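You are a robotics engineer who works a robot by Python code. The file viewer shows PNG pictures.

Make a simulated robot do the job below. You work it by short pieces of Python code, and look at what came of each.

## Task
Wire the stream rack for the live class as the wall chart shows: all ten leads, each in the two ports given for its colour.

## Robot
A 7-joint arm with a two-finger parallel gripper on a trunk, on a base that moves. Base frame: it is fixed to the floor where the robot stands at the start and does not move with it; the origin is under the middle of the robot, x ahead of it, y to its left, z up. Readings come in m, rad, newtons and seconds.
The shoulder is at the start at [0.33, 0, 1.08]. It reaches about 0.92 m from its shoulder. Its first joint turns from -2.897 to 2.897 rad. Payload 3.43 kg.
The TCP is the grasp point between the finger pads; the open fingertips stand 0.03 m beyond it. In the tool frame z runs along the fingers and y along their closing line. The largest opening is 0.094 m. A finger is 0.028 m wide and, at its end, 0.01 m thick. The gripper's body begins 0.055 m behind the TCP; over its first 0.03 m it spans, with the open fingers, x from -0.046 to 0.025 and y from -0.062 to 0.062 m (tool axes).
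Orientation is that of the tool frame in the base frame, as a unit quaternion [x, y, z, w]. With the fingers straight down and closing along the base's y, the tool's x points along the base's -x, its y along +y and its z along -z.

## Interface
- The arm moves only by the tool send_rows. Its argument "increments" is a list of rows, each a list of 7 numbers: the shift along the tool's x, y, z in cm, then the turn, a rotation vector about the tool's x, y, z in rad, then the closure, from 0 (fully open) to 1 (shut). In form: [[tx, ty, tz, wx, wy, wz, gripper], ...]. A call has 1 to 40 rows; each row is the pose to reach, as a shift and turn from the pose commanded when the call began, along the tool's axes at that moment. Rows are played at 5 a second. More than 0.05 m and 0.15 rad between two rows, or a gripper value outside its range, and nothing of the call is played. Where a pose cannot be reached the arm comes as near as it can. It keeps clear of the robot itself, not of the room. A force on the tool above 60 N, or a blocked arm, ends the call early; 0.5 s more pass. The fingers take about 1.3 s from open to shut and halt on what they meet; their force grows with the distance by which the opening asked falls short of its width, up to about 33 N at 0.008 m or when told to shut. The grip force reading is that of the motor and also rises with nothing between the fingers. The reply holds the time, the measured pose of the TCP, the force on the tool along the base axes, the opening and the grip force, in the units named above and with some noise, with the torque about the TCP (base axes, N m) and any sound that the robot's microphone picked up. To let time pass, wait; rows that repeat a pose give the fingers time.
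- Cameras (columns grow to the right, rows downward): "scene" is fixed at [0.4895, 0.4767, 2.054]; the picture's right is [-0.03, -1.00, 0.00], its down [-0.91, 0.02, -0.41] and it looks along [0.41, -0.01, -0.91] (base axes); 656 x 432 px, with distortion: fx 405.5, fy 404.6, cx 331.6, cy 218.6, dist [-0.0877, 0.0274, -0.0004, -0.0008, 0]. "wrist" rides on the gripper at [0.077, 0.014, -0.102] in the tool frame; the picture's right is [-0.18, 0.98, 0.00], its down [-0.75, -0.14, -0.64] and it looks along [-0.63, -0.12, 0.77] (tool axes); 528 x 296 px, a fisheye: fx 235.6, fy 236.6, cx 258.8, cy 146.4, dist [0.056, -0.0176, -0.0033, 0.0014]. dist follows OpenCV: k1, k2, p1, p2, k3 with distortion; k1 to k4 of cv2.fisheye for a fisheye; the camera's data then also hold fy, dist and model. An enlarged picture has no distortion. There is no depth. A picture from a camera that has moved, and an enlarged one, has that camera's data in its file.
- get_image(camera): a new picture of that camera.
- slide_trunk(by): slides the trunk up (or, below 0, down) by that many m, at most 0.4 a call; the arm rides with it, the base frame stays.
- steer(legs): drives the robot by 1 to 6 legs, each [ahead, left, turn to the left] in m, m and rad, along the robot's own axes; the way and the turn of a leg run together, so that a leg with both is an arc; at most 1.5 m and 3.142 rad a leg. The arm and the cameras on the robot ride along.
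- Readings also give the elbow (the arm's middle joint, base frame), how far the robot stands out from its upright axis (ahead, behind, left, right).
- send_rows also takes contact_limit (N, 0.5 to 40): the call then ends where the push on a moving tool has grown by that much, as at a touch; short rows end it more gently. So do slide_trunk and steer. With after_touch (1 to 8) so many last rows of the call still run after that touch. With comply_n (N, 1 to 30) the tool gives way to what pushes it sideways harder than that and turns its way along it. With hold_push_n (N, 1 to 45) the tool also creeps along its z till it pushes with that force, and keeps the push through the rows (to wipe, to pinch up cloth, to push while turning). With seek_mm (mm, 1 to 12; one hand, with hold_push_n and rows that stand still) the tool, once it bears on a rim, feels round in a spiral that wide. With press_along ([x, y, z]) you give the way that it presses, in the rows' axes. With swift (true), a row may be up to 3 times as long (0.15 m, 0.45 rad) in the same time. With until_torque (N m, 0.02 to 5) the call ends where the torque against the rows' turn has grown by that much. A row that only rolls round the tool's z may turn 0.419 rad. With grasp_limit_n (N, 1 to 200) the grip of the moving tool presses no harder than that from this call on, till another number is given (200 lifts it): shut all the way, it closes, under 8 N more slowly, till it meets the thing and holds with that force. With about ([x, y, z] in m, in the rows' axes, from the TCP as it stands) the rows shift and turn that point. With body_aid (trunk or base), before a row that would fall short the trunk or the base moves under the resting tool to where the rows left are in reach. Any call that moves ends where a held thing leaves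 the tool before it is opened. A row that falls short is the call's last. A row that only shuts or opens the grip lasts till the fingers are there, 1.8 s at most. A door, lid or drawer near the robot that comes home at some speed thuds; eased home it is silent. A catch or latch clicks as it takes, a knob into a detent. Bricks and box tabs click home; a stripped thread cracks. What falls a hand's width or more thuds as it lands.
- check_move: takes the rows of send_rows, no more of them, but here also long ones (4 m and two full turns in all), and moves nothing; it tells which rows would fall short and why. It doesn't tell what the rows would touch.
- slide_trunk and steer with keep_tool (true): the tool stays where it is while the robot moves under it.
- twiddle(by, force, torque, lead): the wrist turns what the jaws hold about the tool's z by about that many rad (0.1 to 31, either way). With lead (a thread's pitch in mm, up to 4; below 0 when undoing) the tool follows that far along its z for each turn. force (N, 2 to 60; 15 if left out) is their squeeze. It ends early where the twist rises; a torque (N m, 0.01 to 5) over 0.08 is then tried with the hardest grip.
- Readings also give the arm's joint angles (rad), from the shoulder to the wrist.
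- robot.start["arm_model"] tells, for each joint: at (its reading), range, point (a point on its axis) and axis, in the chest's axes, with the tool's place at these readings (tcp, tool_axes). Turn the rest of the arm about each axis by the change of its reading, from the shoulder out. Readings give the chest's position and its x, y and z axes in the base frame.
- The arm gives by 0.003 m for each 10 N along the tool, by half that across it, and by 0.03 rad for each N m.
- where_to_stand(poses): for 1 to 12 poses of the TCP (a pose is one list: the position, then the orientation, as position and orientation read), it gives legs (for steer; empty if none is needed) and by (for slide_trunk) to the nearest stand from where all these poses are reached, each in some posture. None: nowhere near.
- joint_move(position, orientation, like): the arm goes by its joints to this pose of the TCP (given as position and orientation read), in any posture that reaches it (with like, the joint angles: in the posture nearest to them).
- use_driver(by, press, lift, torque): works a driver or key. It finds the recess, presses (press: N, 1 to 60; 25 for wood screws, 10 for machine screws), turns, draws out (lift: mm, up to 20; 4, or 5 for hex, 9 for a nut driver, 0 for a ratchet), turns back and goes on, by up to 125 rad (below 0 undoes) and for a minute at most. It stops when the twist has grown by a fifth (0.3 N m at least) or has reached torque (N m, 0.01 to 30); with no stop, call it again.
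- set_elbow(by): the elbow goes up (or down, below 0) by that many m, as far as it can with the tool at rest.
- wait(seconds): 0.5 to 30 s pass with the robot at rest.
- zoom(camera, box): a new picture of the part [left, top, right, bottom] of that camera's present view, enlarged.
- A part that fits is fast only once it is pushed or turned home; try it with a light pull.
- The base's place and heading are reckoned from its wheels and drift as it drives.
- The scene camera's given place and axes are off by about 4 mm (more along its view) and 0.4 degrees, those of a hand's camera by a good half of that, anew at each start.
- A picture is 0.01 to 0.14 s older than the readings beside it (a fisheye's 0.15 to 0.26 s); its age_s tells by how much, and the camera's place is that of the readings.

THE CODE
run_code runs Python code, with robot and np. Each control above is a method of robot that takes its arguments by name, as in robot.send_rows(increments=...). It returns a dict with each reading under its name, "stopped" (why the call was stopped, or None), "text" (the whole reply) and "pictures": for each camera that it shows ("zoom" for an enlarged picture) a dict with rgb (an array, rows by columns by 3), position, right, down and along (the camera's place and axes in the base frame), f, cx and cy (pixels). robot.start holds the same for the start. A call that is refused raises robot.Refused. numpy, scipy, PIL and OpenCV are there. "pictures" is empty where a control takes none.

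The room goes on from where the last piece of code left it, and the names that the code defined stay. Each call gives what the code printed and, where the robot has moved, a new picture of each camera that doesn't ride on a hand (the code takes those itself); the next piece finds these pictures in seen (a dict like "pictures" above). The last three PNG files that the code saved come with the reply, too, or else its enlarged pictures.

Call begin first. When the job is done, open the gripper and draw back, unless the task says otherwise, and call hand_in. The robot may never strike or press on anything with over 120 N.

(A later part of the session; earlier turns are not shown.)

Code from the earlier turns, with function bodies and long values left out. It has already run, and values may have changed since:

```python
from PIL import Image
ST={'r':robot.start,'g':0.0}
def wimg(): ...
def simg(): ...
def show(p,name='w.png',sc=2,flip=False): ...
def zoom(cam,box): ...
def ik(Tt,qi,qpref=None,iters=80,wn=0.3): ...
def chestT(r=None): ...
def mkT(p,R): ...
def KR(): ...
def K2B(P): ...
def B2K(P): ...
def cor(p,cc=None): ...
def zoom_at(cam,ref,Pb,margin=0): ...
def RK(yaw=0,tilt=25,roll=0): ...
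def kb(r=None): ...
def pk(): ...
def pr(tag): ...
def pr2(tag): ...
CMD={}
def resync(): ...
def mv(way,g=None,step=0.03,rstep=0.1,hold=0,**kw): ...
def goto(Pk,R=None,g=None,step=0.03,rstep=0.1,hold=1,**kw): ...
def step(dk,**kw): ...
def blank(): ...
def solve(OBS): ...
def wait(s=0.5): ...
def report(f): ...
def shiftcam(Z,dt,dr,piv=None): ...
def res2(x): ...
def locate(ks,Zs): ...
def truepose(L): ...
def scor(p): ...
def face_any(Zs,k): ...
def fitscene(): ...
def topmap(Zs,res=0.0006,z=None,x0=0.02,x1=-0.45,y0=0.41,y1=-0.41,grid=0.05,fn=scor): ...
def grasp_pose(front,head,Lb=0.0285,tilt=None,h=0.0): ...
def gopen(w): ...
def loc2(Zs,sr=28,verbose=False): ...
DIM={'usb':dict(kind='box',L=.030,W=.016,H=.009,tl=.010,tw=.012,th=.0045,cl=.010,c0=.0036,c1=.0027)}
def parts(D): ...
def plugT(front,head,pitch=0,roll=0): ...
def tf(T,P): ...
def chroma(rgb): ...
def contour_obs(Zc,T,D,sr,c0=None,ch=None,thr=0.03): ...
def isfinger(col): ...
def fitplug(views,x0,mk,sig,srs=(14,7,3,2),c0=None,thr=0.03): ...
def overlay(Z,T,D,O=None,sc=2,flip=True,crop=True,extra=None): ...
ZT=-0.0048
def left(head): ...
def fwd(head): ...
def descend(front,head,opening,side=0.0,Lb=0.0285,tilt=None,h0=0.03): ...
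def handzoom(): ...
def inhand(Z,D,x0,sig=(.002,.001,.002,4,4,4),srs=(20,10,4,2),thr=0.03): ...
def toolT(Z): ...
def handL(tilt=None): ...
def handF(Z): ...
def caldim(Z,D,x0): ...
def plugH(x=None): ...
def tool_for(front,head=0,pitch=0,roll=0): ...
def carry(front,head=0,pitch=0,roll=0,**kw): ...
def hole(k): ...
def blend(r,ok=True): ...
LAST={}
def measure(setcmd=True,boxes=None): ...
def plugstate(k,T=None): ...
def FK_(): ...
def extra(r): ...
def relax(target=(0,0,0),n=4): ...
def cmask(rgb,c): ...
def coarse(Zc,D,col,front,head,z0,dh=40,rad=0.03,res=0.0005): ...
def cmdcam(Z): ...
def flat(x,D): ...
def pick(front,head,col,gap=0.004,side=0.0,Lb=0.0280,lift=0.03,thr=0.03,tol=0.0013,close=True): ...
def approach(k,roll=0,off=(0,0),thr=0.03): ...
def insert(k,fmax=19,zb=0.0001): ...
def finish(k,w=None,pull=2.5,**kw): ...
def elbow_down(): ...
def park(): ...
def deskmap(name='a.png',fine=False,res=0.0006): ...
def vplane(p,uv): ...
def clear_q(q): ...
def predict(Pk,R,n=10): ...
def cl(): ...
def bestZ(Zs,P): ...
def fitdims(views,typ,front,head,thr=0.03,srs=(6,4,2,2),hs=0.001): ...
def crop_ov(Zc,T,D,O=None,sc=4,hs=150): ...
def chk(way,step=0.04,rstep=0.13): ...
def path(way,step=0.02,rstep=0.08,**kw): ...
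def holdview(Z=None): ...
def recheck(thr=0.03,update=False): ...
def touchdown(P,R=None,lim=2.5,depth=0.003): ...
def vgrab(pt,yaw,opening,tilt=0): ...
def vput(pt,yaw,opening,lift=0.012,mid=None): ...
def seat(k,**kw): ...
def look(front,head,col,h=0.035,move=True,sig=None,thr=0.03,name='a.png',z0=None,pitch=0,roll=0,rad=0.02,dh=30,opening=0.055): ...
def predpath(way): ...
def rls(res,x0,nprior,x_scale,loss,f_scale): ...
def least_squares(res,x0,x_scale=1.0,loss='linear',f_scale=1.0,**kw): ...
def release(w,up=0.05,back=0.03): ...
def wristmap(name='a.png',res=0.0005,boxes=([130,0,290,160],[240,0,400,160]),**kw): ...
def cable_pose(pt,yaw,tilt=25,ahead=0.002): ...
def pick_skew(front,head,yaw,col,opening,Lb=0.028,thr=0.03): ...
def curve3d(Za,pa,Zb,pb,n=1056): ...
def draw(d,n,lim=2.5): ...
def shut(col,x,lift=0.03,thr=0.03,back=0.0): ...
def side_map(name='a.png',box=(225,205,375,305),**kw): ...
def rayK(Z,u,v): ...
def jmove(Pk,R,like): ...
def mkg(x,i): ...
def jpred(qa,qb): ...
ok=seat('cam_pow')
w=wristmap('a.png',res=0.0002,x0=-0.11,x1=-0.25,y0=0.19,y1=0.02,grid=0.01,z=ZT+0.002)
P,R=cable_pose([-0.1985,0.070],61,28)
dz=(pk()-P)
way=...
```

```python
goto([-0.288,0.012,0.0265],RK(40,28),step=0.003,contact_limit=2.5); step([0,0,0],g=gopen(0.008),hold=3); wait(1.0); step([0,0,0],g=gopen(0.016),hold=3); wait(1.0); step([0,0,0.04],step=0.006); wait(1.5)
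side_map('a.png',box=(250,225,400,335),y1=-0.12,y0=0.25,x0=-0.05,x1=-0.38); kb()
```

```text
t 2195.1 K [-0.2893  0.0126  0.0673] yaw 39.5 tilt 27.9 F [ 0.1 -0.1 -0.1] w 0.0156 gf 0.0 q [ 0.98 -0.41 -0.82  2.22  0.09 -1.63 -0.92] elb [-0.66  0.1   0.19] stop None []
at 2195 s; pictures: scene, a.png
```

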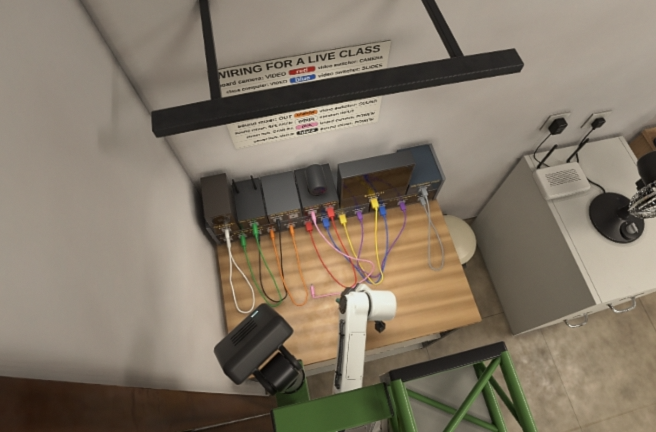

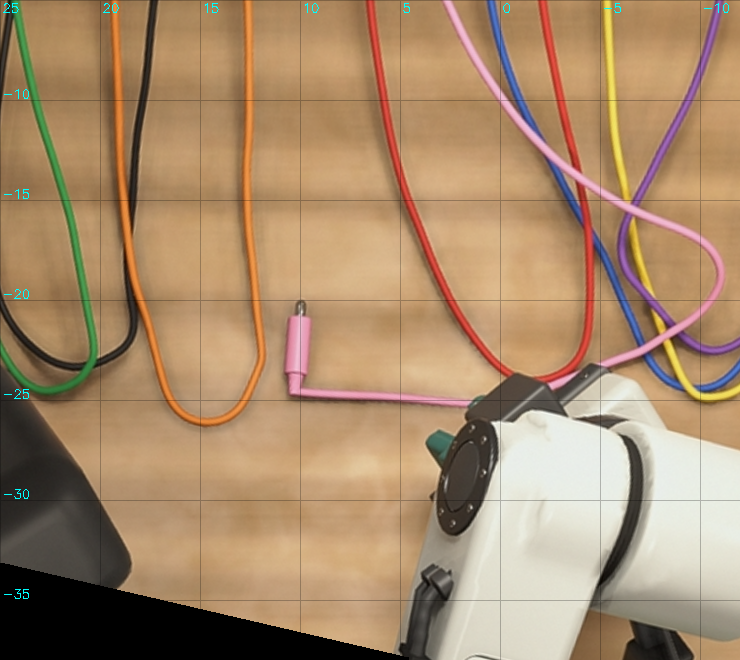

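```python
goto([-0.26,0.07,0.09],RK(10,22),step=0.015,rstep=0.09)
xl=look([-0.209,0.101],-3,'pink',opening=0.03,rad=0.01,dh=20,h=0.04); fr,hd=flat(xl,DIM['dc']); print(fr,hd); kb(); cl()
w=wristmap('b.png',res=0.00015,x0=-0.18,x1=-0.27,y0=0.15,y1=0.05,grid=0.01,z=ZT+0.003)
```

```text
look score 0.86 front [-0.2103  0.1005] z-flat -0.1 mm head/pitch/roll [-4.5 -0.7  0. ] (131, 0.32, 0.94)
[-0.2104  0.1005] -4.523400631991494
t 2198.5 K [-0.2353  0.1023  0.0701] yaw -2.6 tilt 22.0 F [-0.1  0.4 -0.1] w 0.0297 gf 0.1 q [ 1.23 -0.5  -1.37  1.93 -0.52 -1.41  0.04] elb [-0.64  0.16  0.22] stop None []
clear wrist/body/elbow/elbow-z [0.194 0.231 0.165 0.149]
at 2199 s; pictures: scene, a.png, b.png
```

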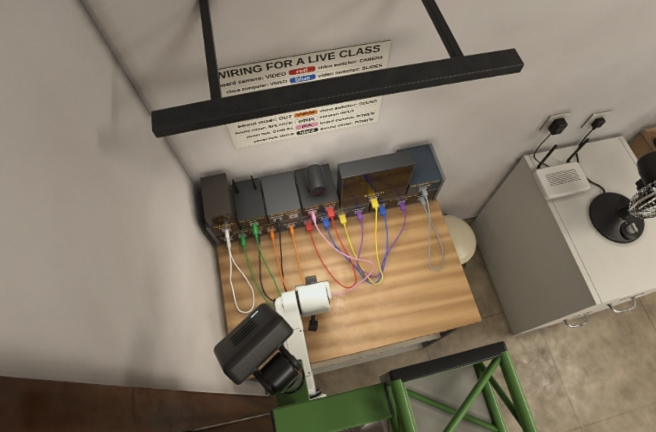

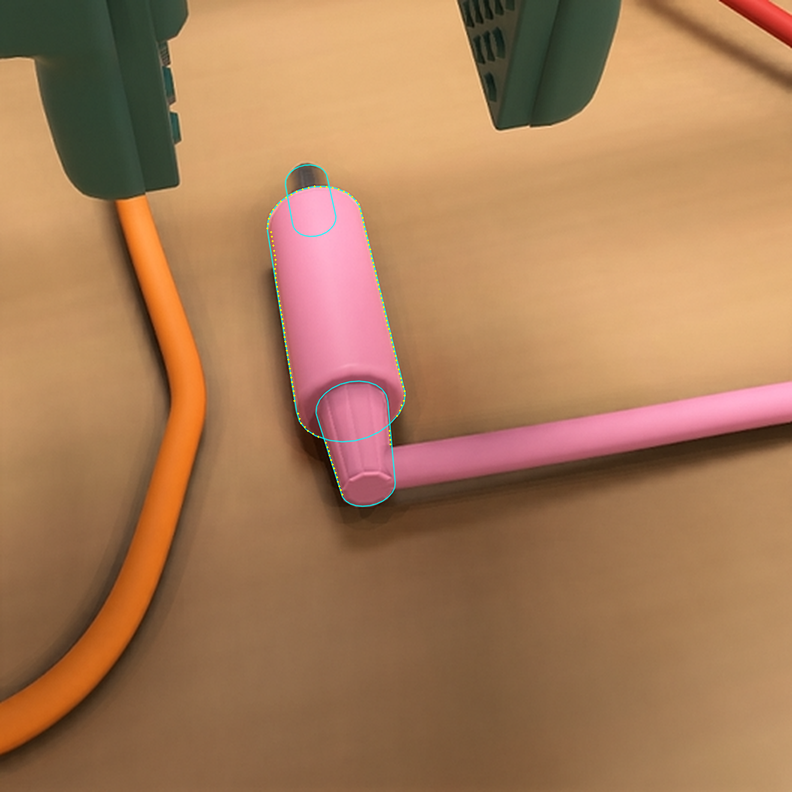

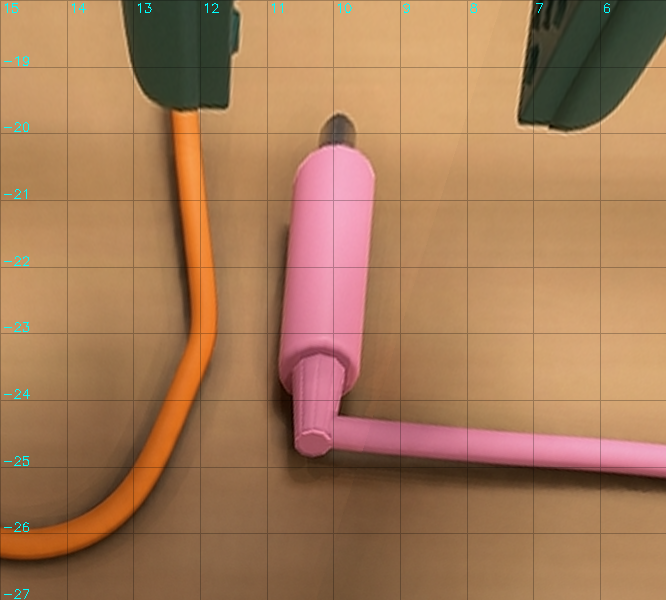

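```python
pick(fr,hd,'pink',gap=0.0025,side=-0.001,Lb=0.0285,close=False); show(zoom('wrist',[170,10,350,160]),'b.png',sc=1.2,flip=True)
```

```text
t 2203.2 K [-0.2365  0.1006  0.0285] yaw -4.5 tilt 21.9 F [-0.1 -0.5  1.5] w 0.0166 gf 0.0 q [ 1.19 -0.5  -1.3   1.83 -0.51 -1.29  0.09] elb [-0.65  0.15  0.21] stop None []
above touch height by [ 0.0007 -0.001   0.0002]
astride [29.7  1.6  6. ] [ 0.3  0.2 -0. ] (76, 0.19, 0.96)
at 2203 s; pictures: scene, a.png, b.png
```

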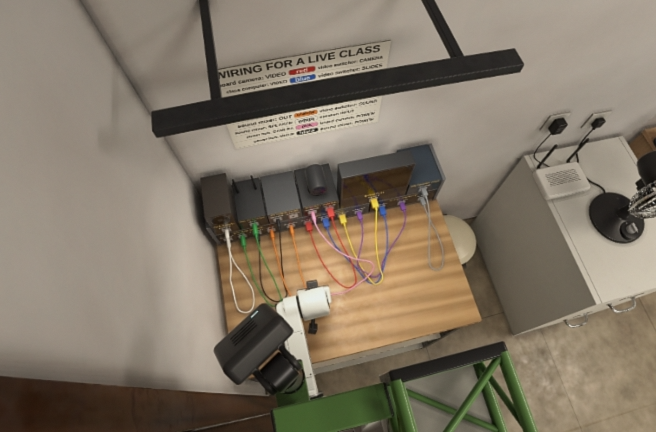

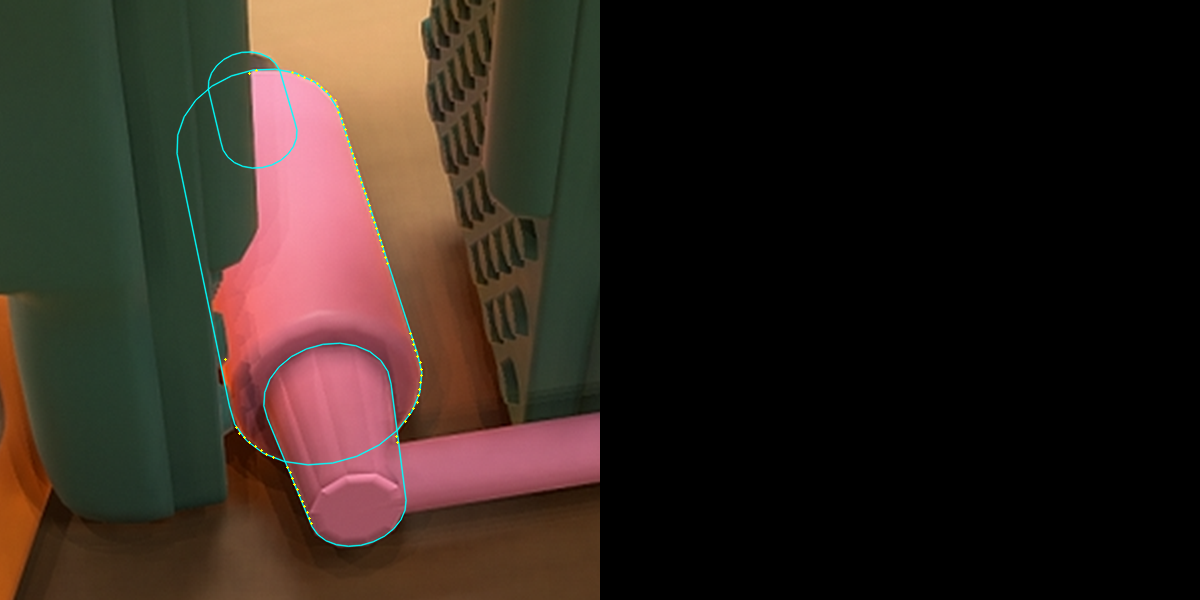

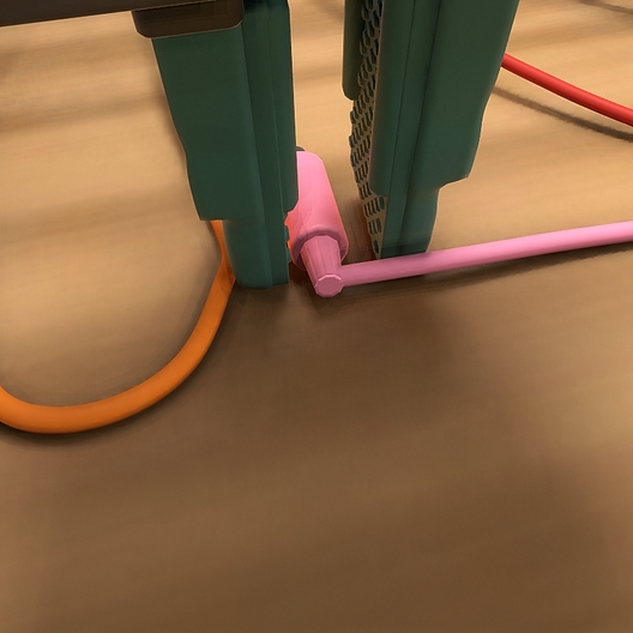

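```python
im=shut('pink',LAST['pre'][1]); Image.fromarray(im).save('c.png')
if 0.0095<ST['r']['gripper_width']<0.012:
    way=[tool_for([-0.17,0.115,0.06],15,0,0),tool_for([-0.10,0.118,0.10],10,0,0),tool_for([-0.05,0.111,0.103],0,0,0)]
    predpath(way+[tool_for([0.004,0.111,0.101],0,0,0)]); print(chk(way+[tool_for([0.004,0.111,0.101],0,0,0)]))
    if path(way,step=0.01): kb(); cl(); approach('hub_cam'); show(wimg(),'b.png',flip=True)
```

```text
t 2205.2 K [-0.2365  0.1006  0.0284] yaw -4.5 tilt 21.9 F [ 0.4 -0.3  0.8] w 0.0107 gf 33.3 q [ 1.19 -0.5  -1.3   1.83 -0.51 -1.29  0.09] elb [-0.65  0.15  0.21] stop None []
t 2207.1 K [-0.2376  0.1005  0.0585] yaw -4.5 tilt 21.9 F [ 0.4 -0.3 -0.1] w 0.0107 gf 33.1 q [ 1.21 -0.5  -1.34  1.91 -0.52 -1.38  0.08] elb [-0.64  0.15  0.22] stop None []
held [29.7 -0.8  6. ] [-0.1 -0.1 -0. ] (41, 0.17, 0.95)
   [-0.197  0.108  0.087] [ 1.43 -0.35 -1.64  1.93 -0.3  -1.55 -0.17] 0.0 [0.195 0.229 0.172 0.129]
   [-0.128  0.114  0.127] [ 1.88 -0.53 -1.98  1.76 -0.44 -1.56 -0.21] 0.0 [0.196 0.223 0.158 0.131]
   [-0.078  0.112  0.13 ] [ 2.04 -0.66 -2.05  1.55 -0.57 -1.46 -0.07] 0.0 [0.185 0.223 0.141 0.169]
   [-0.024  0.112  0.128] [ 2.22 -0.76 -2.13  1.32 -0.61 -1.36 -0.07] 0.0 [0.185 0.224 0.141 0.197]
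('every row is in reach', 10)
t 2212.1 K [-0.0775  0.1125  0.1286] yaw -0.0 tilt 22.4 F [-0.6 -0.2 -0.7] w 0.0107 gf 32.9 q [ 2.03 -0.66 -2.04  1.55 -0.57 -1.45 -0.07] elb [-0.48  0.18  0.27] stop None []
clear wrist/body/elbow/elbow-z [0.185 0.224 0.14  0.193]
  tip-hole mm [-14.63  -0.22   0.14] gap 22.63 head/pitch/roll [0. 0. 0.] fix (37, ['cam_pow', 'cam_vid', 'hub_mix', 'mx_out', 'sw_cam', 'sw_sli', 'sw_snd']) 0.016 F [-0.4  0.2  0.3]
  in hand [29.7 -0.8  6. ] [-0.1 -0.  -0. ] (66, 0.27, 0.88)
  tip-hole mm [-3.23 -0.03  0.69] gap 11.23 head/pitch/roll [0. 0. 0.] fix (41, ['cam_pow', 'cam_vid', 'hub_mix', 'mx_out', 'sw_cam', 'sw_sli', 'sw_snd']) 0.02 F [ 0.1  0.1 -0.3]
  tip-hole mm [-0.86 -0.08 -0.34] gap 8.86 head/pitch/roll [0.1 0.  0.1] fix (40, ['cam_pow', 'hub_mix', 'mx_out', 'sw_cam', 'sw_sli', 'sw_snd']) 0.016 F [-0.2  0.2 -0.4]
at 2216 s; pictures: scene, c.png, a.png, b.png
```

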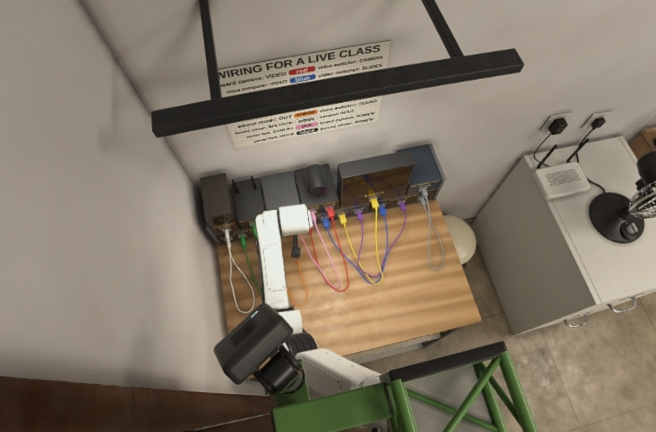

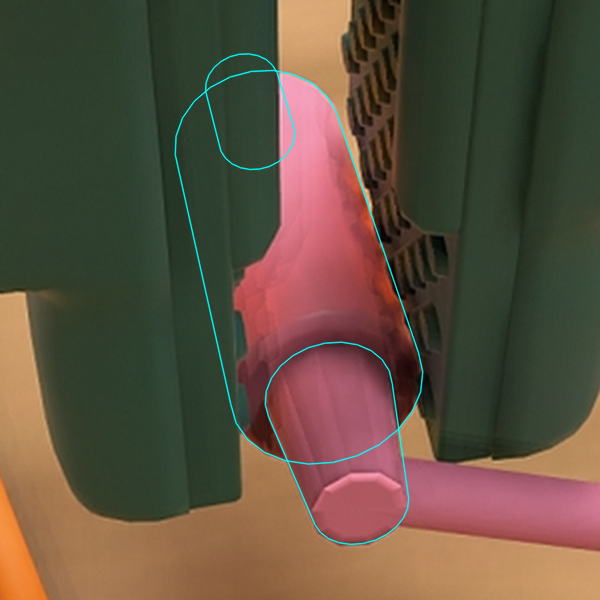

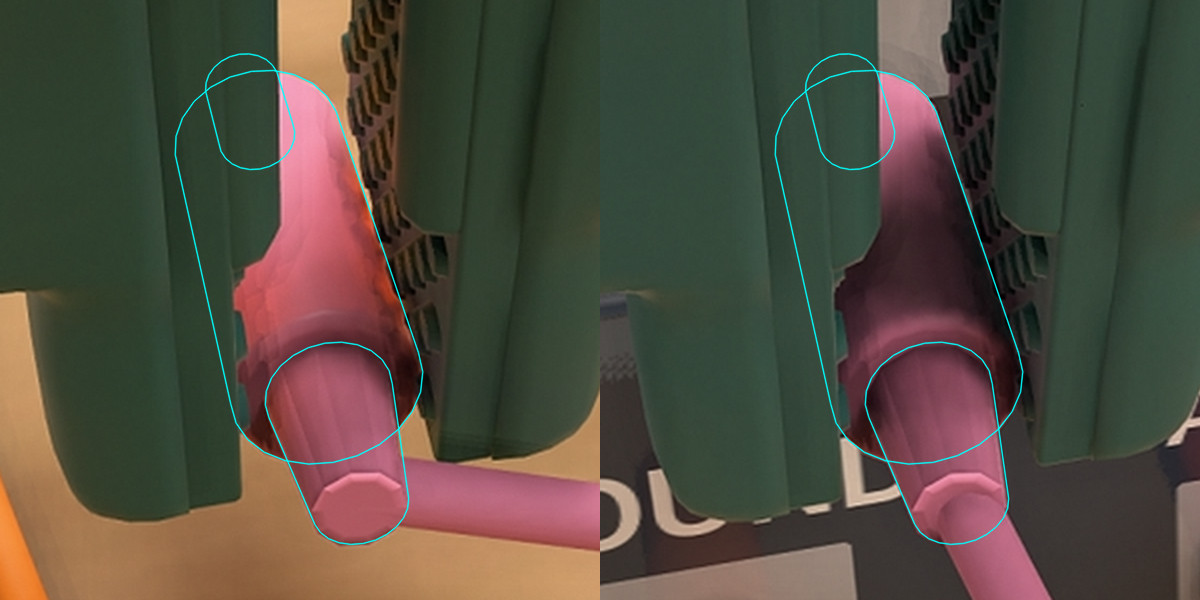

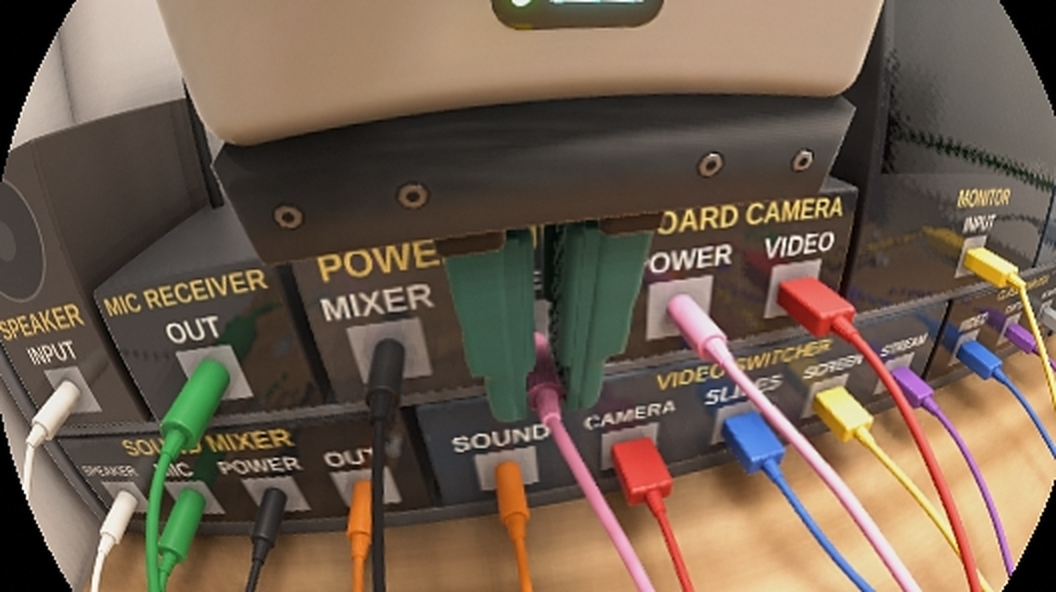

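```python
ok=seat('hub_cam'); print(ok); show(wimg(),'c.png',flip=True)
if ok:
    goto([-0.13,0.10,0.19],step=0.015); Pt=np.array([-0.21,0.02,0.19]); Rt=RK(0,28); goto(Pt,Rt,step=0.02); kb()
    qa=np.array(ST['r']['joint angles']); Ci=np.linalg.inv(chestT()); qb,e2=ik(Ci@mkT(K2B(Pt),Rt),np.array([0.8,0.2,-1.15,2.25,-0.05,-1.8,0.35]),iters=50); l2=jpred(qa,qb); print(qb.round(2),l2)
    if l2[0][2]>0.13 and l2[1][0]<-0.16: jmove(Pt+[0,0.002,0],Rt,qb)
    park(); kb(); deskmap()
```

```text
tip-hole mm [ 2.42 -0.04 -0.38] gap 5.58 head/pitch/roll [-0.  -0.2 -0.1] fix (39, ['cam_pow', 'hub_mix', 'mx_out', 'sw_cam', 'sw_sli', 'sw_snd']) 0.014 F [-5.  -0.8  1.5]
  log [[-2.1, 0.8, 1.1], [-3.4, -0.2, 1.6], [-5.0, -0.9, 1.8], [-6.7, -0.9, 2.1], [-9.7, -0.2, 1.9], [-11.7, 0.5, 2.3], ([-9.0, 0.7, 3.5], ['heard: snap']), [-9.2, -0.2, 1.9], [-12.4, 0.3, 2.2], [-15.6, 0.8, 3.3], [-20.2, -0.2, 5.7]]
  tip-hole mm [ 8.69 -0.   -0.47] gap -0.69 head/pitch/roll [-0.  -1.1 -0.1] fix (40, ['cam_pow', 'hub_mix', 'mx_out', 'sw_cam', 'sw_sli', 'sw_snd']) 0.016 F [-20.4  -0.4   5.8]
  in hand [30.6 -0.7  6. ] [ 0.3  2.1 -0. ] (69, 0.32, 0.77)
(['heard: snap'], np.float64(0.0006879035483276629))
  relaxed [-0.  -0.5  0.6] []
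  relaxed [3.3 0.5 0.3] []
  tip-hole mm [ 8.57  0.01 -0.31] gap -0.57 head/pitch/roll [0.1 0.2 0.1] fix (40, ['cam_pow', 'hub_mix', 'mx_out', 'sw_cam', 'sw_sli', 'sw_snd']) 0.016 F [3.7 0.7 0.3]
  relaxed [-0.8 -0.2  1. ] []
t 2237.6 K [-0.0274  0.113   0.1271] yaw -0.0 tilt 22.0 F [-0.3 -0.1  0.2] w 0.0217 gf 0.0 q [ 2.21 -0.76 -2.12  1.33 -0.61 -1.37 -0.07] elb [-0.43  0.18  0.29] stop None []
t 2240.3 K [-0.0564  0.1122  0.177 ] yaw -0.0 tilt 22.0 F [0.  0.2 0. ] w 0.0217 gf 0.0 q [ 2.12 -0.77 -2.09  1.54 -0.64 -1.52 -0.13] elb [-0.45  0.2   0.29] stop None []
True
t 2243.4 K [-0.2103  0.0214  0.1901] yaw 0.1 tilt 28.0 F [0.2 0.1 0.5] w 0.0217 gf 0.1 q [ 1.58 -0.43 -1.66  2.22 -0.42 -1.72 -0.21] elb [-0.58  0.14  0.21] stop None []
[ 0.85  0.01 -1.19  2.28 -0.15 -1.81  0.26] (array([-0.232,  0.016,  0.165]), array([-0.21 ,  0.023,  0.191]))
t 2246.3 K [-0.2097  0.0219  0.19  ] yaw -0.1 tilt 27.8 F [-0.1  0.2 -0. ] w 0.0217 gf 0.0 q [ 0.97  0.02 -1.32  2.28 -0.15 -1.82  0.28] elb [-0.58 -0.01  0.18] stop None []
t 2249.9 K [-0.3593 -0.4698  0.1608] yaw -49.7 tilt 34.9 F [-0.2  0.  -0.2] w 0.0217 gf 0.0 q [ 1.52  0.18 -0.65  1.98  0.1  -1.51  0.05] elb [-0.59 -0.12  0.19] stop None []
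at 2250 s; pictures: scene, b.png, c.png, a.png
```

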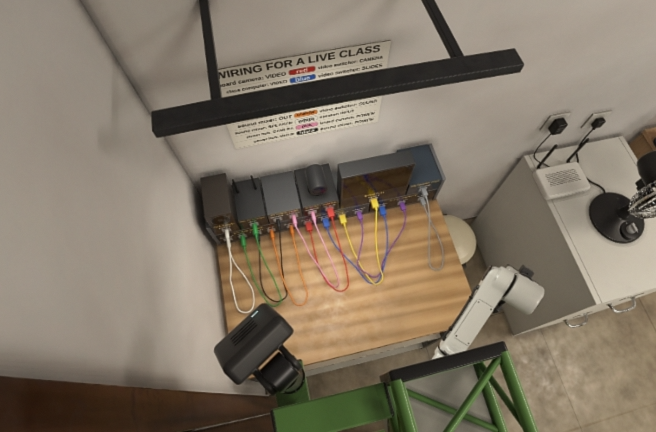

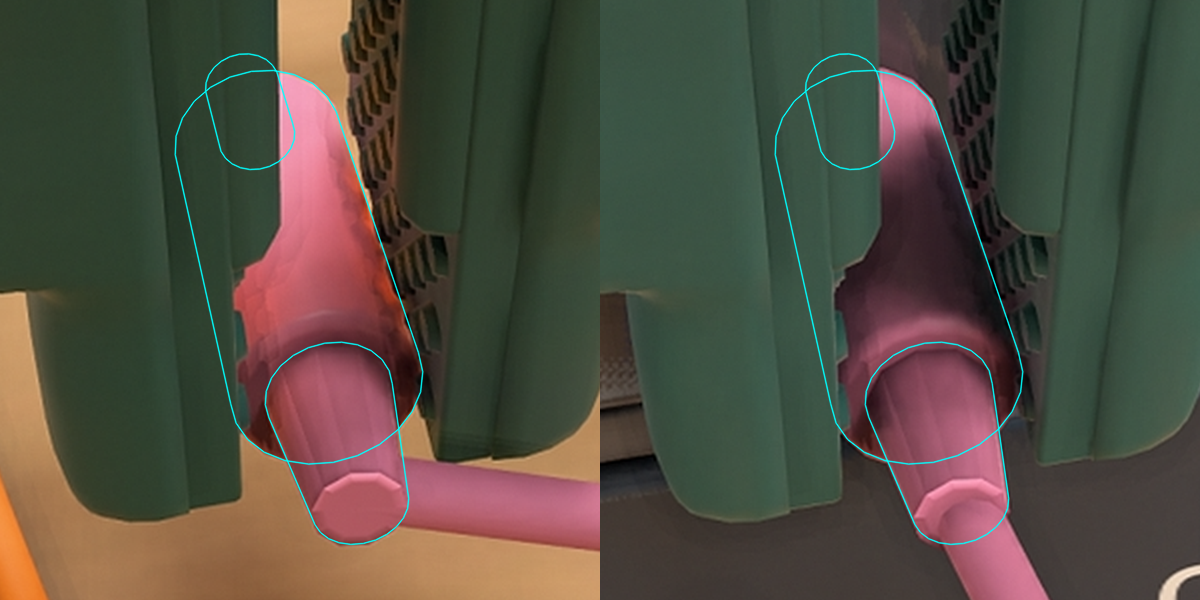

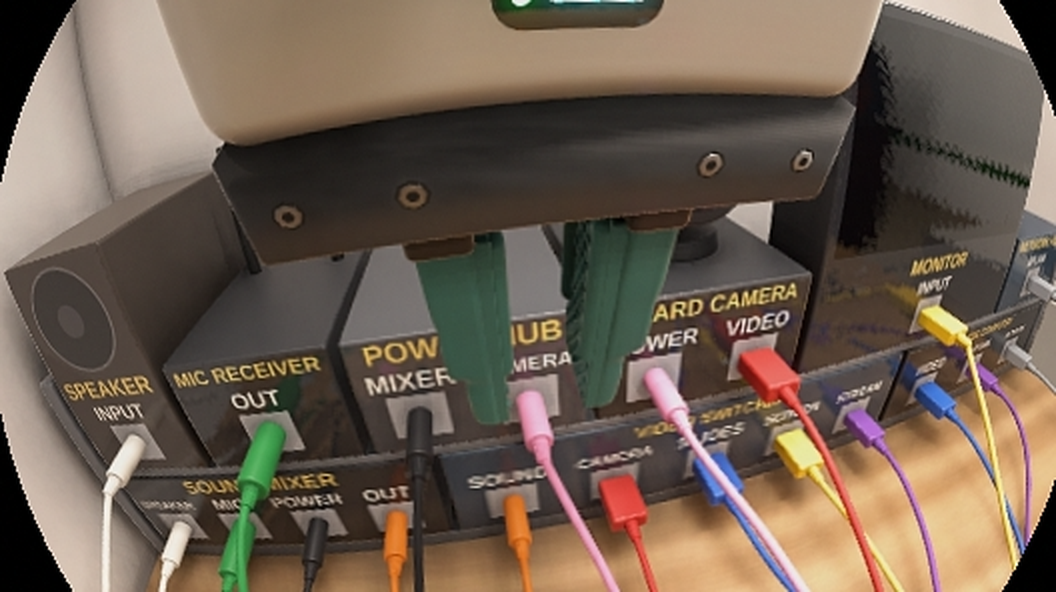

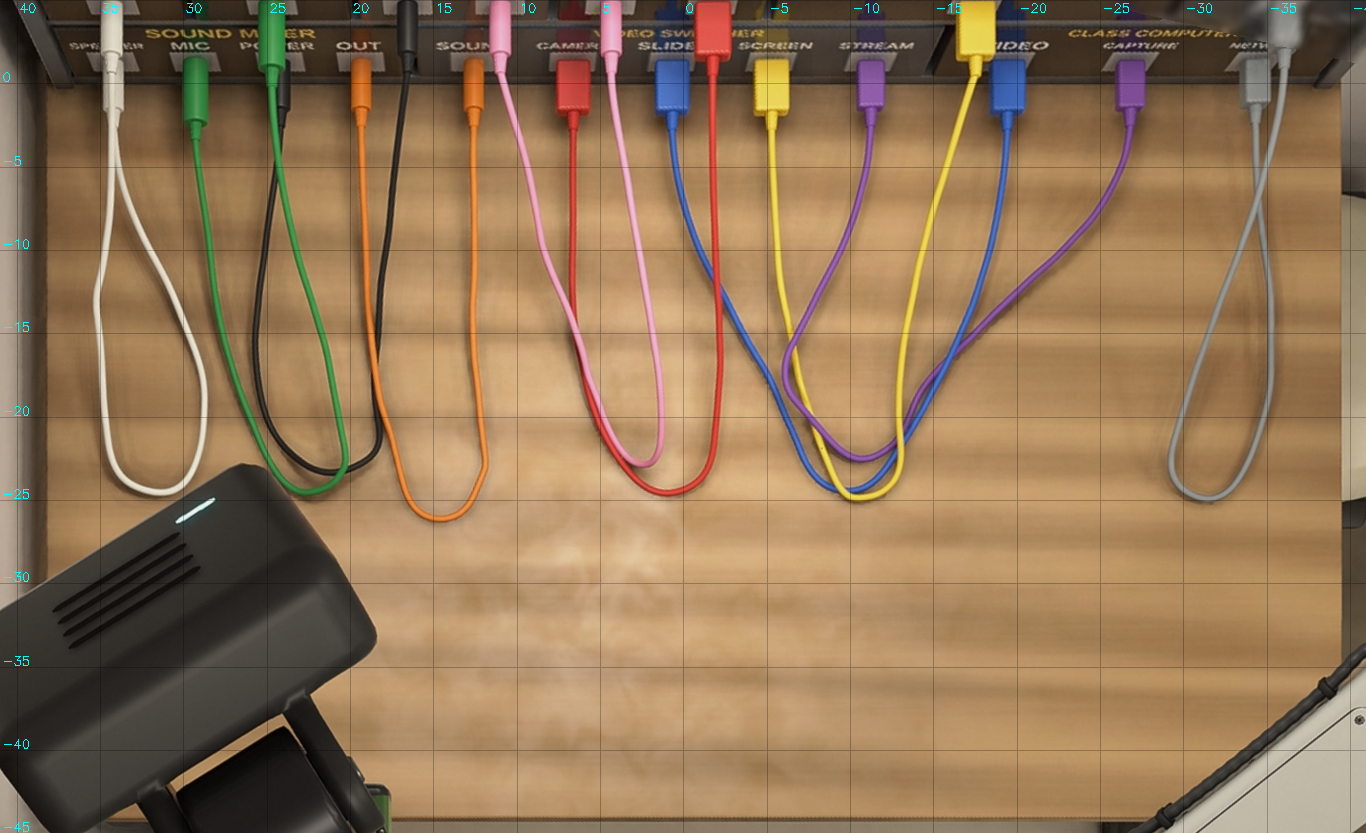

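```python
S=simg(); ims=[]
for i,(ya,yb) in enumerate([(0.36,0.09),(0.13,-0.13),(-0.10,-0.36)]):
    pb=np.array([K2B([xx,yy,zz]) for xx in(-0.05,0.0) for yy in(ya,yb) for zz in(0.02,0.135)])
    Zq=zoom_at('scene',S,pb,margin=1); show(Zq,'abc'[i]+'.png',sc=2)
```

```text
at 2250 s; pictures: a.png, b.png, c.png
```

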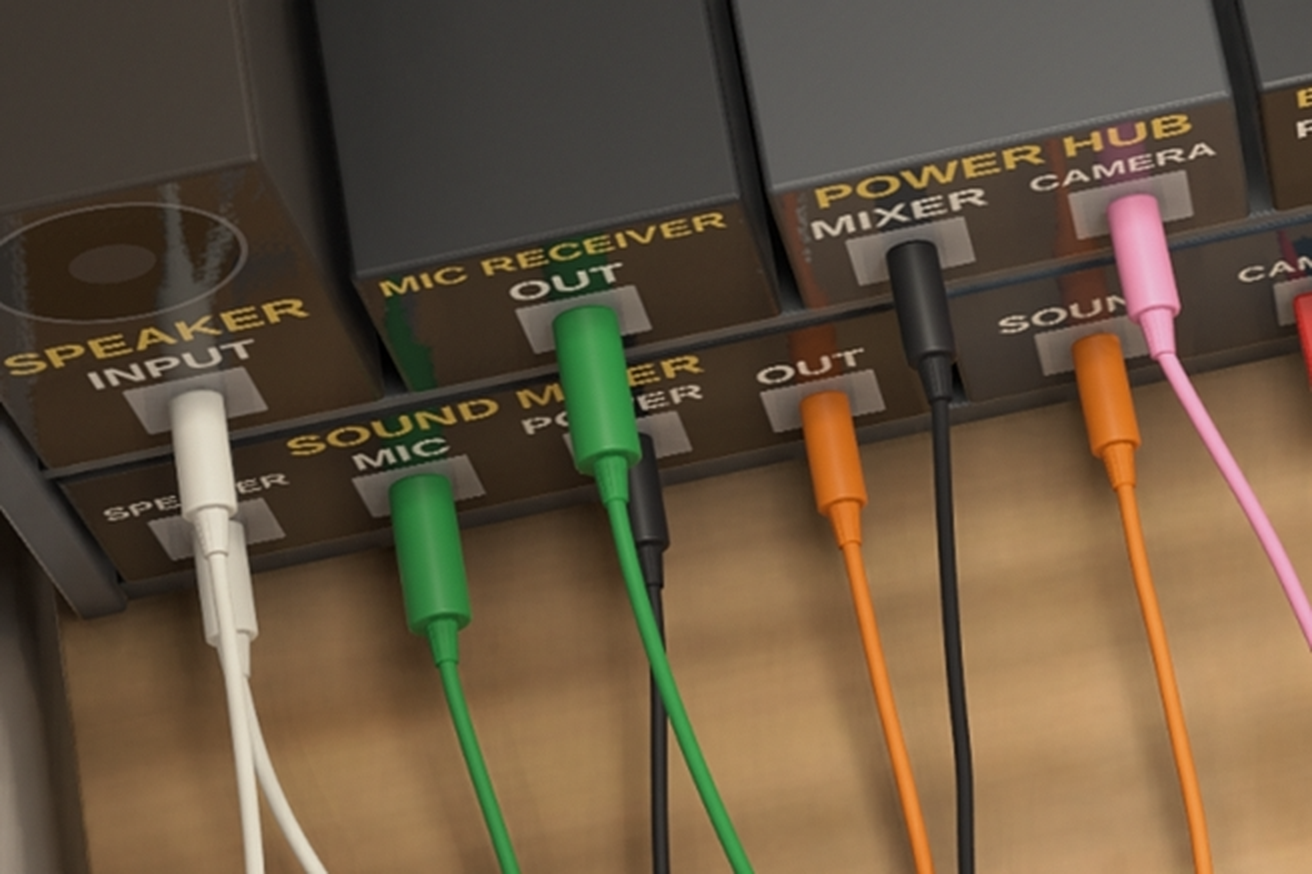

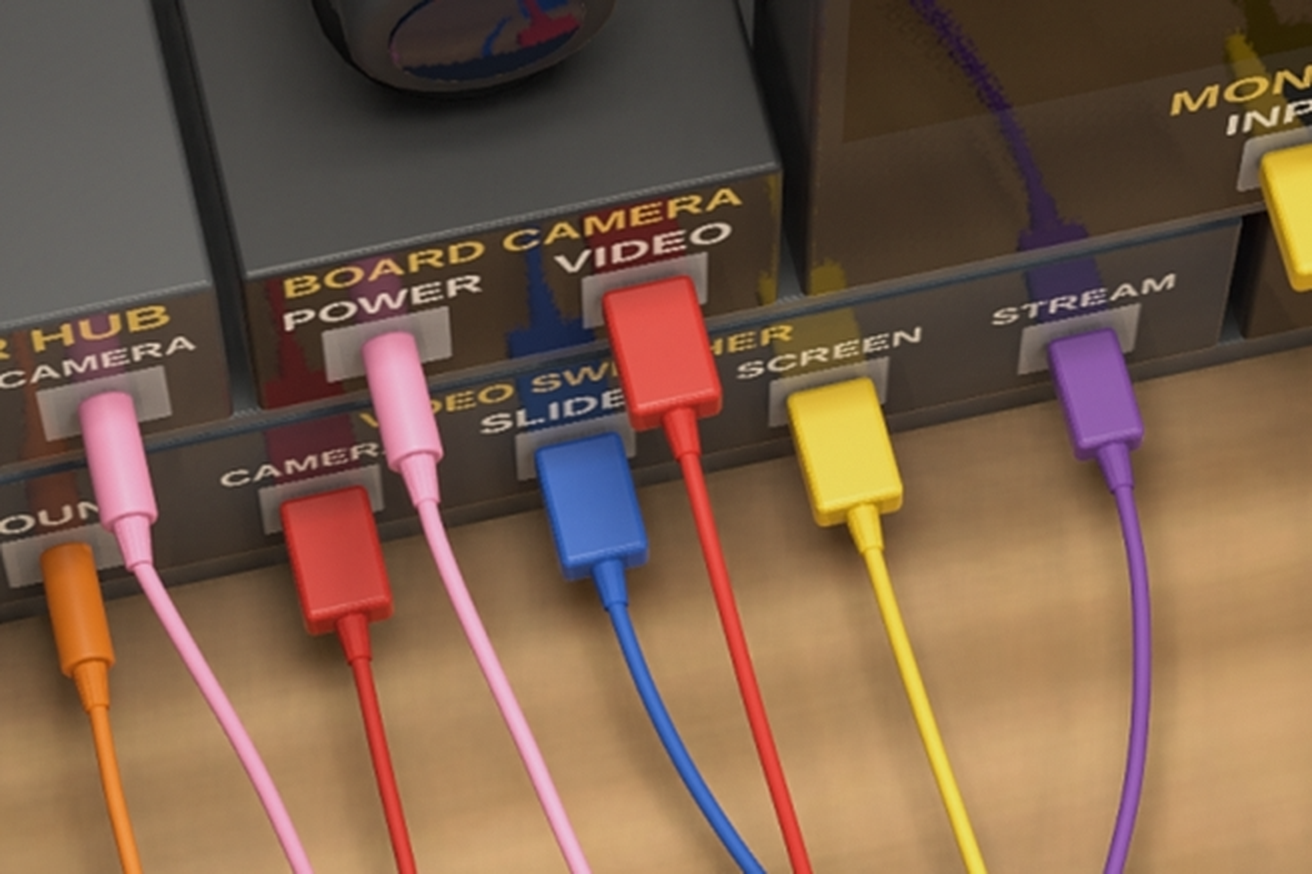

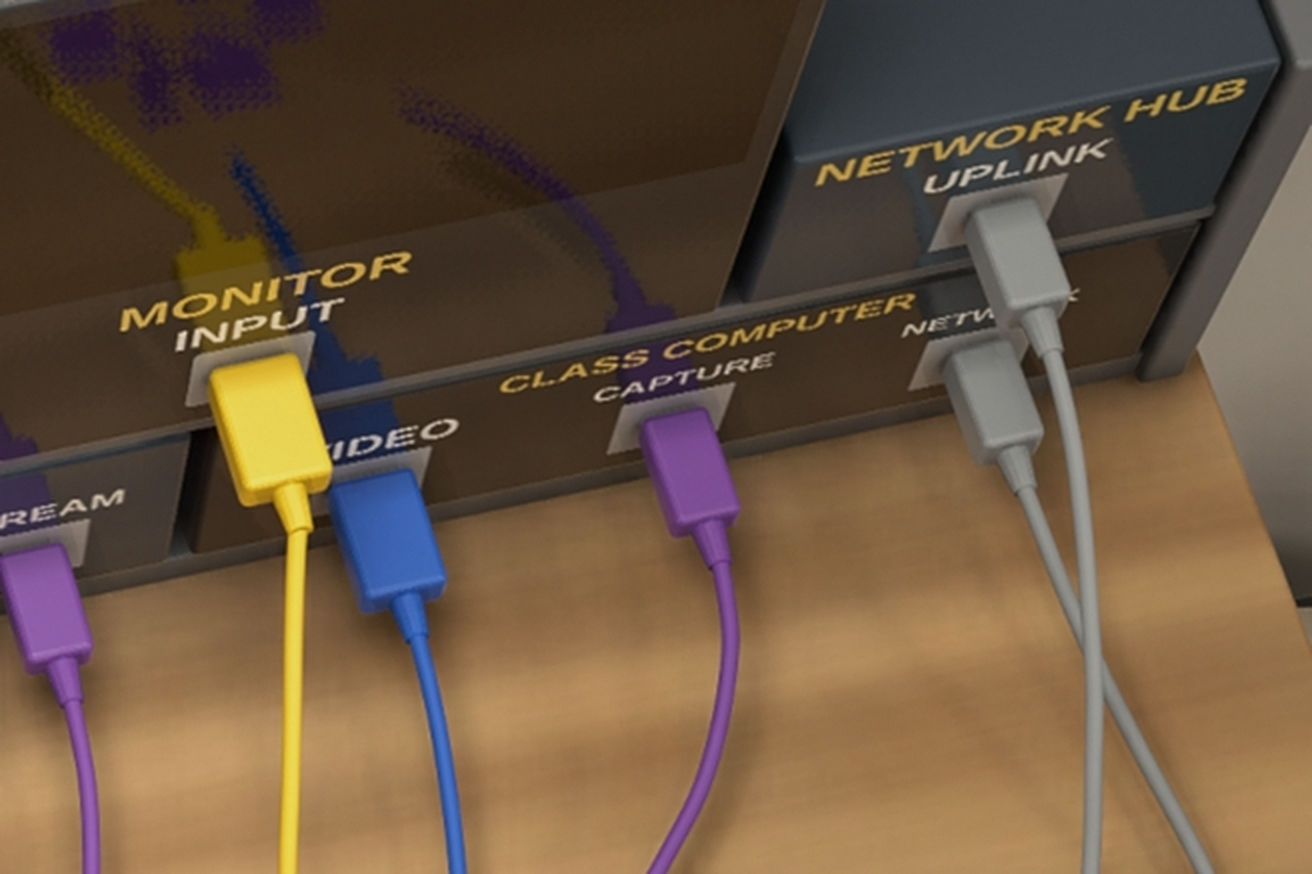

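```python
way=[(np.array([-0.24,-0.15,0.19]),RK(0,28)),(np.array([-0.15,0.17,0.17]),RK(62,18))]
predpath(way); print(chk(way)); path(way,step=0.03,rstep=0.1); step([0,0,0],g=0.0,hold=4); wait(0.8); kb(); cl()
w=cor(wimg()); pb=np.array([K2B([xx,yy,zz]) for xx in(-0.045,0.0) for yy in(0.35,0.22) for zz in(0.015,0.045)])
show(zoom_at('wrist',w,pb,margin=4),'a.png',sc=2,flip=True); show(w,'b.png',flip=True)
way=[(np.array([-0.18,0.03,0.25]),RK(20,40)),(np.array([-0.14,0.0,0.40]),RK(0,85))]
predpath(way); print(chk(way))
```

```text
[-0.24 -0.15  0.19] [ 1.22 -0.01 -0.99  2.34  0.1  -1.85 -0.19] 0.0 [0.444 0.486 0.341 0.106]
   [-0.15  0.17  0.17] [ 0.52  0.54 -1.23  1.95  0.63 -1.76 -0.1 ] 0.0 [0.196 0.194 0.342 0.107]
('every row is in reach', 18)
t 2258.8 K [-0.149   0.1707  0.167 ] yaw 61.9 tilt 17.7 F [ 0.2 -0.1  0. ] w 0.0939 gf 0.1 q [ 0.49  0.53 -1.19  1.94  0.61 -1.77 -0.12] elb [-0.43 -0.08  0.23] stop None []
clear wrist/body/elbow/elbow-z [0.193 0.193 0.402 0.164]
   [-0.18  0.03  0.25] [ 0.87  0.11 -1.14  2.39  0.13 -1.73  0.02] 0.0 [0.211 0.208 0.36  0.111]
   [-0.14  0.    0.4 ] [ 0.85  0.02 -1.15  2.43 -0.36 -0.99  0.25] 0.0 [0.293 0.319 0.33  0.107]
('every row is in reach', 14)
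at 2259 s; pictures: scene, a.png, b.png
```

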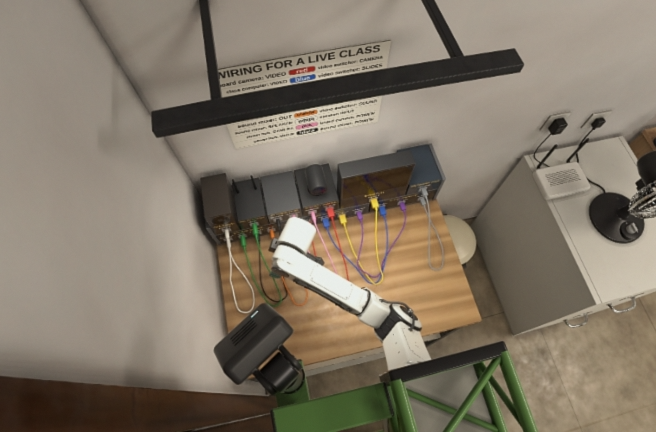

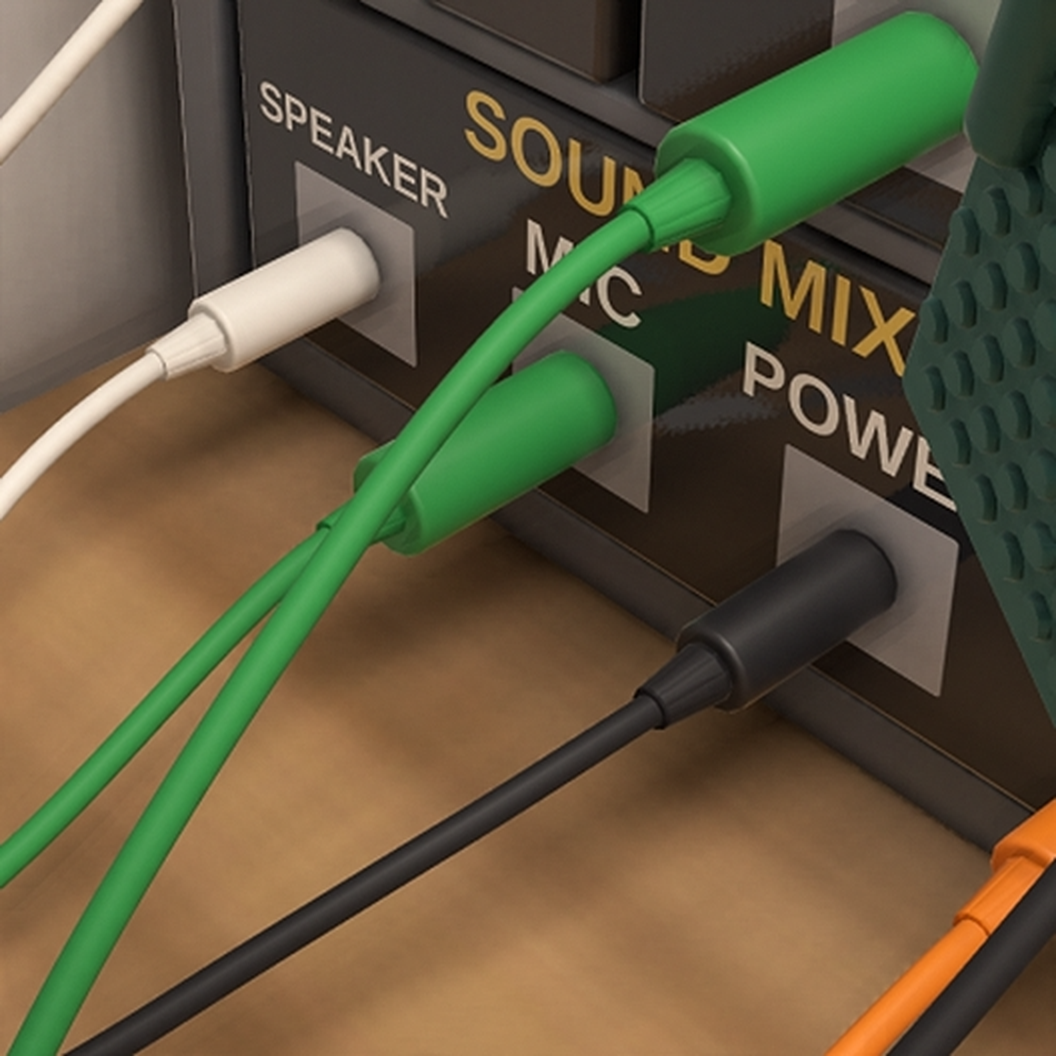

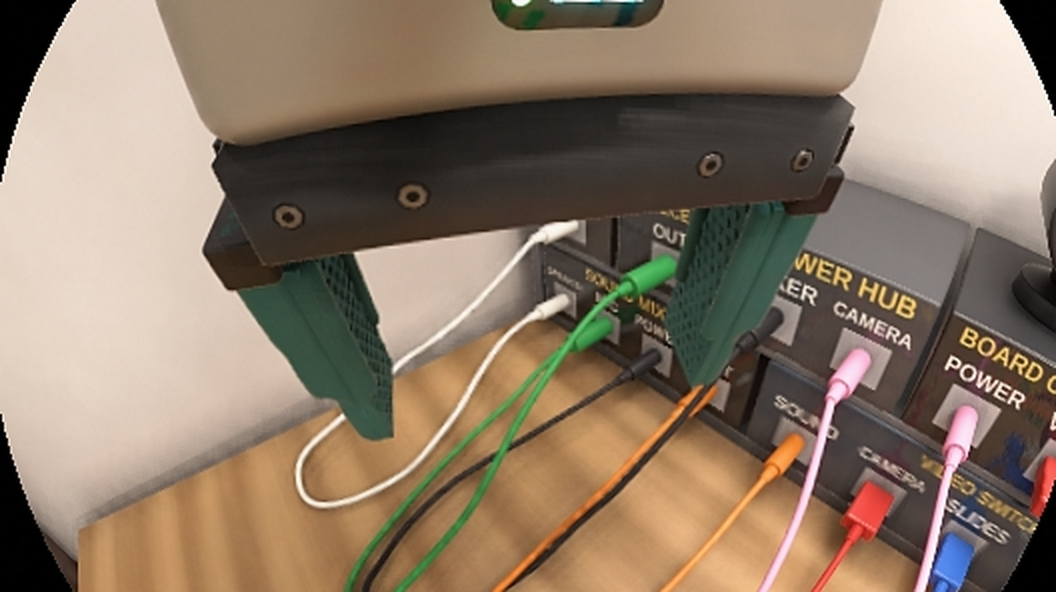

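```python
path(way,step=0.03,rstep=0.1); wait(0.8); show(wimg(),'a.png',flip=True)
```

```text
at 2264 s; pictures: scene, a.png
```

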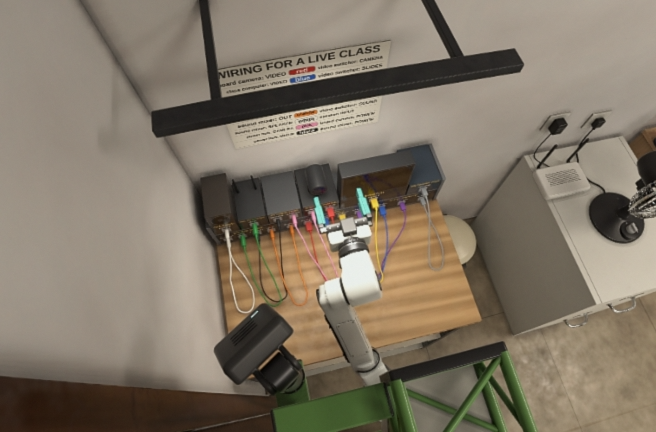

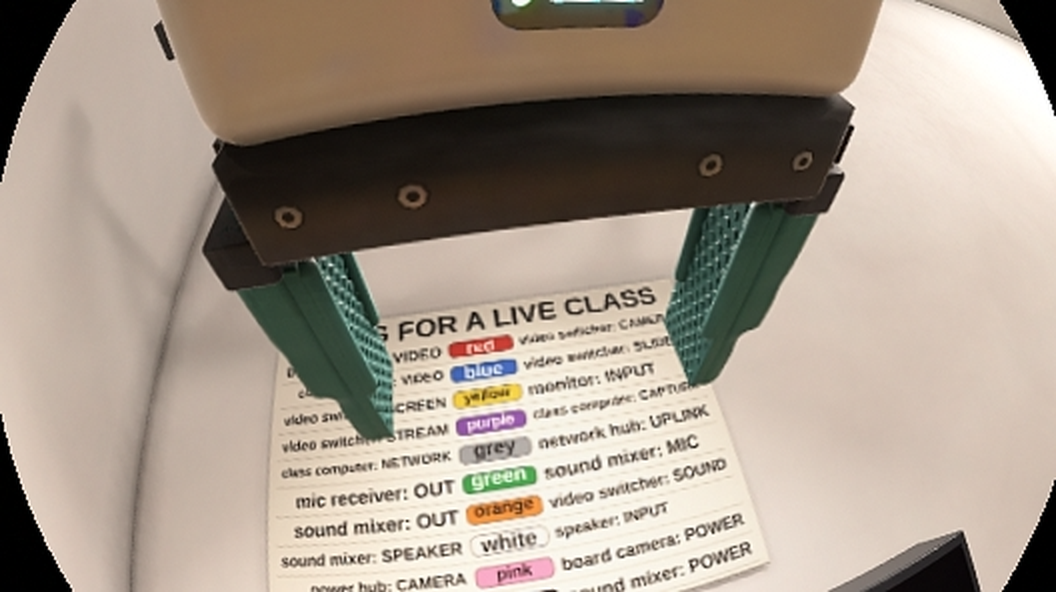

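```python
path([way[0]],step=0.03,rstep=0.1)
goto([-0.22,0.0,0.20],RK(0,28),step=0.03); park()
r=robot.wait(seconds=1.0); print(r['text'])
from PIL import Image
for i,b in enumerate([[195,160,325,260],[300,140,450,250]]):
    z=robot.zoom(camera='scene',box=b)['pictures']['zoom']['rgb']
    Image.fromarray(np.asarray(z).astype('uint8')).save(f'fin{i}.png')
```

```text
clock: 2272.4
position: [0.7896, -0.0601, 0.9432]
orientation: [0.316, 0.9, -0.099, 0.285]
contact_force: [-0.3, 0.3, -0.6]
mean force: [-0.04, -0.15, 0.29]
moment: [0.01, -0.01, -0.02]
gripper_width: 0.0939
grasp_force: 0.1
joint angles: [1.419, 0.168, -0.532, 1.976, 0.084, -1.504, 0.026]
elbow: [0.4995, 0.2473, 0.9729]
trunk travel left (down, up): [-0.527, 0.083]
robot x, y, heading: [0.1213, 0.2641, 0.2]
stands out: [0.65, 0.45, 0.32, 0.507]
chest position: [0.4487, 0.3304, 1.3324]
chest axes: [[0.981, 0.1939, -0.0001], [-0.1939, 0.981, 0.0], [0.0001, 0.0, 1.0]]
at 2272 s; pictures: scene, fin0.png, fin1.png
```

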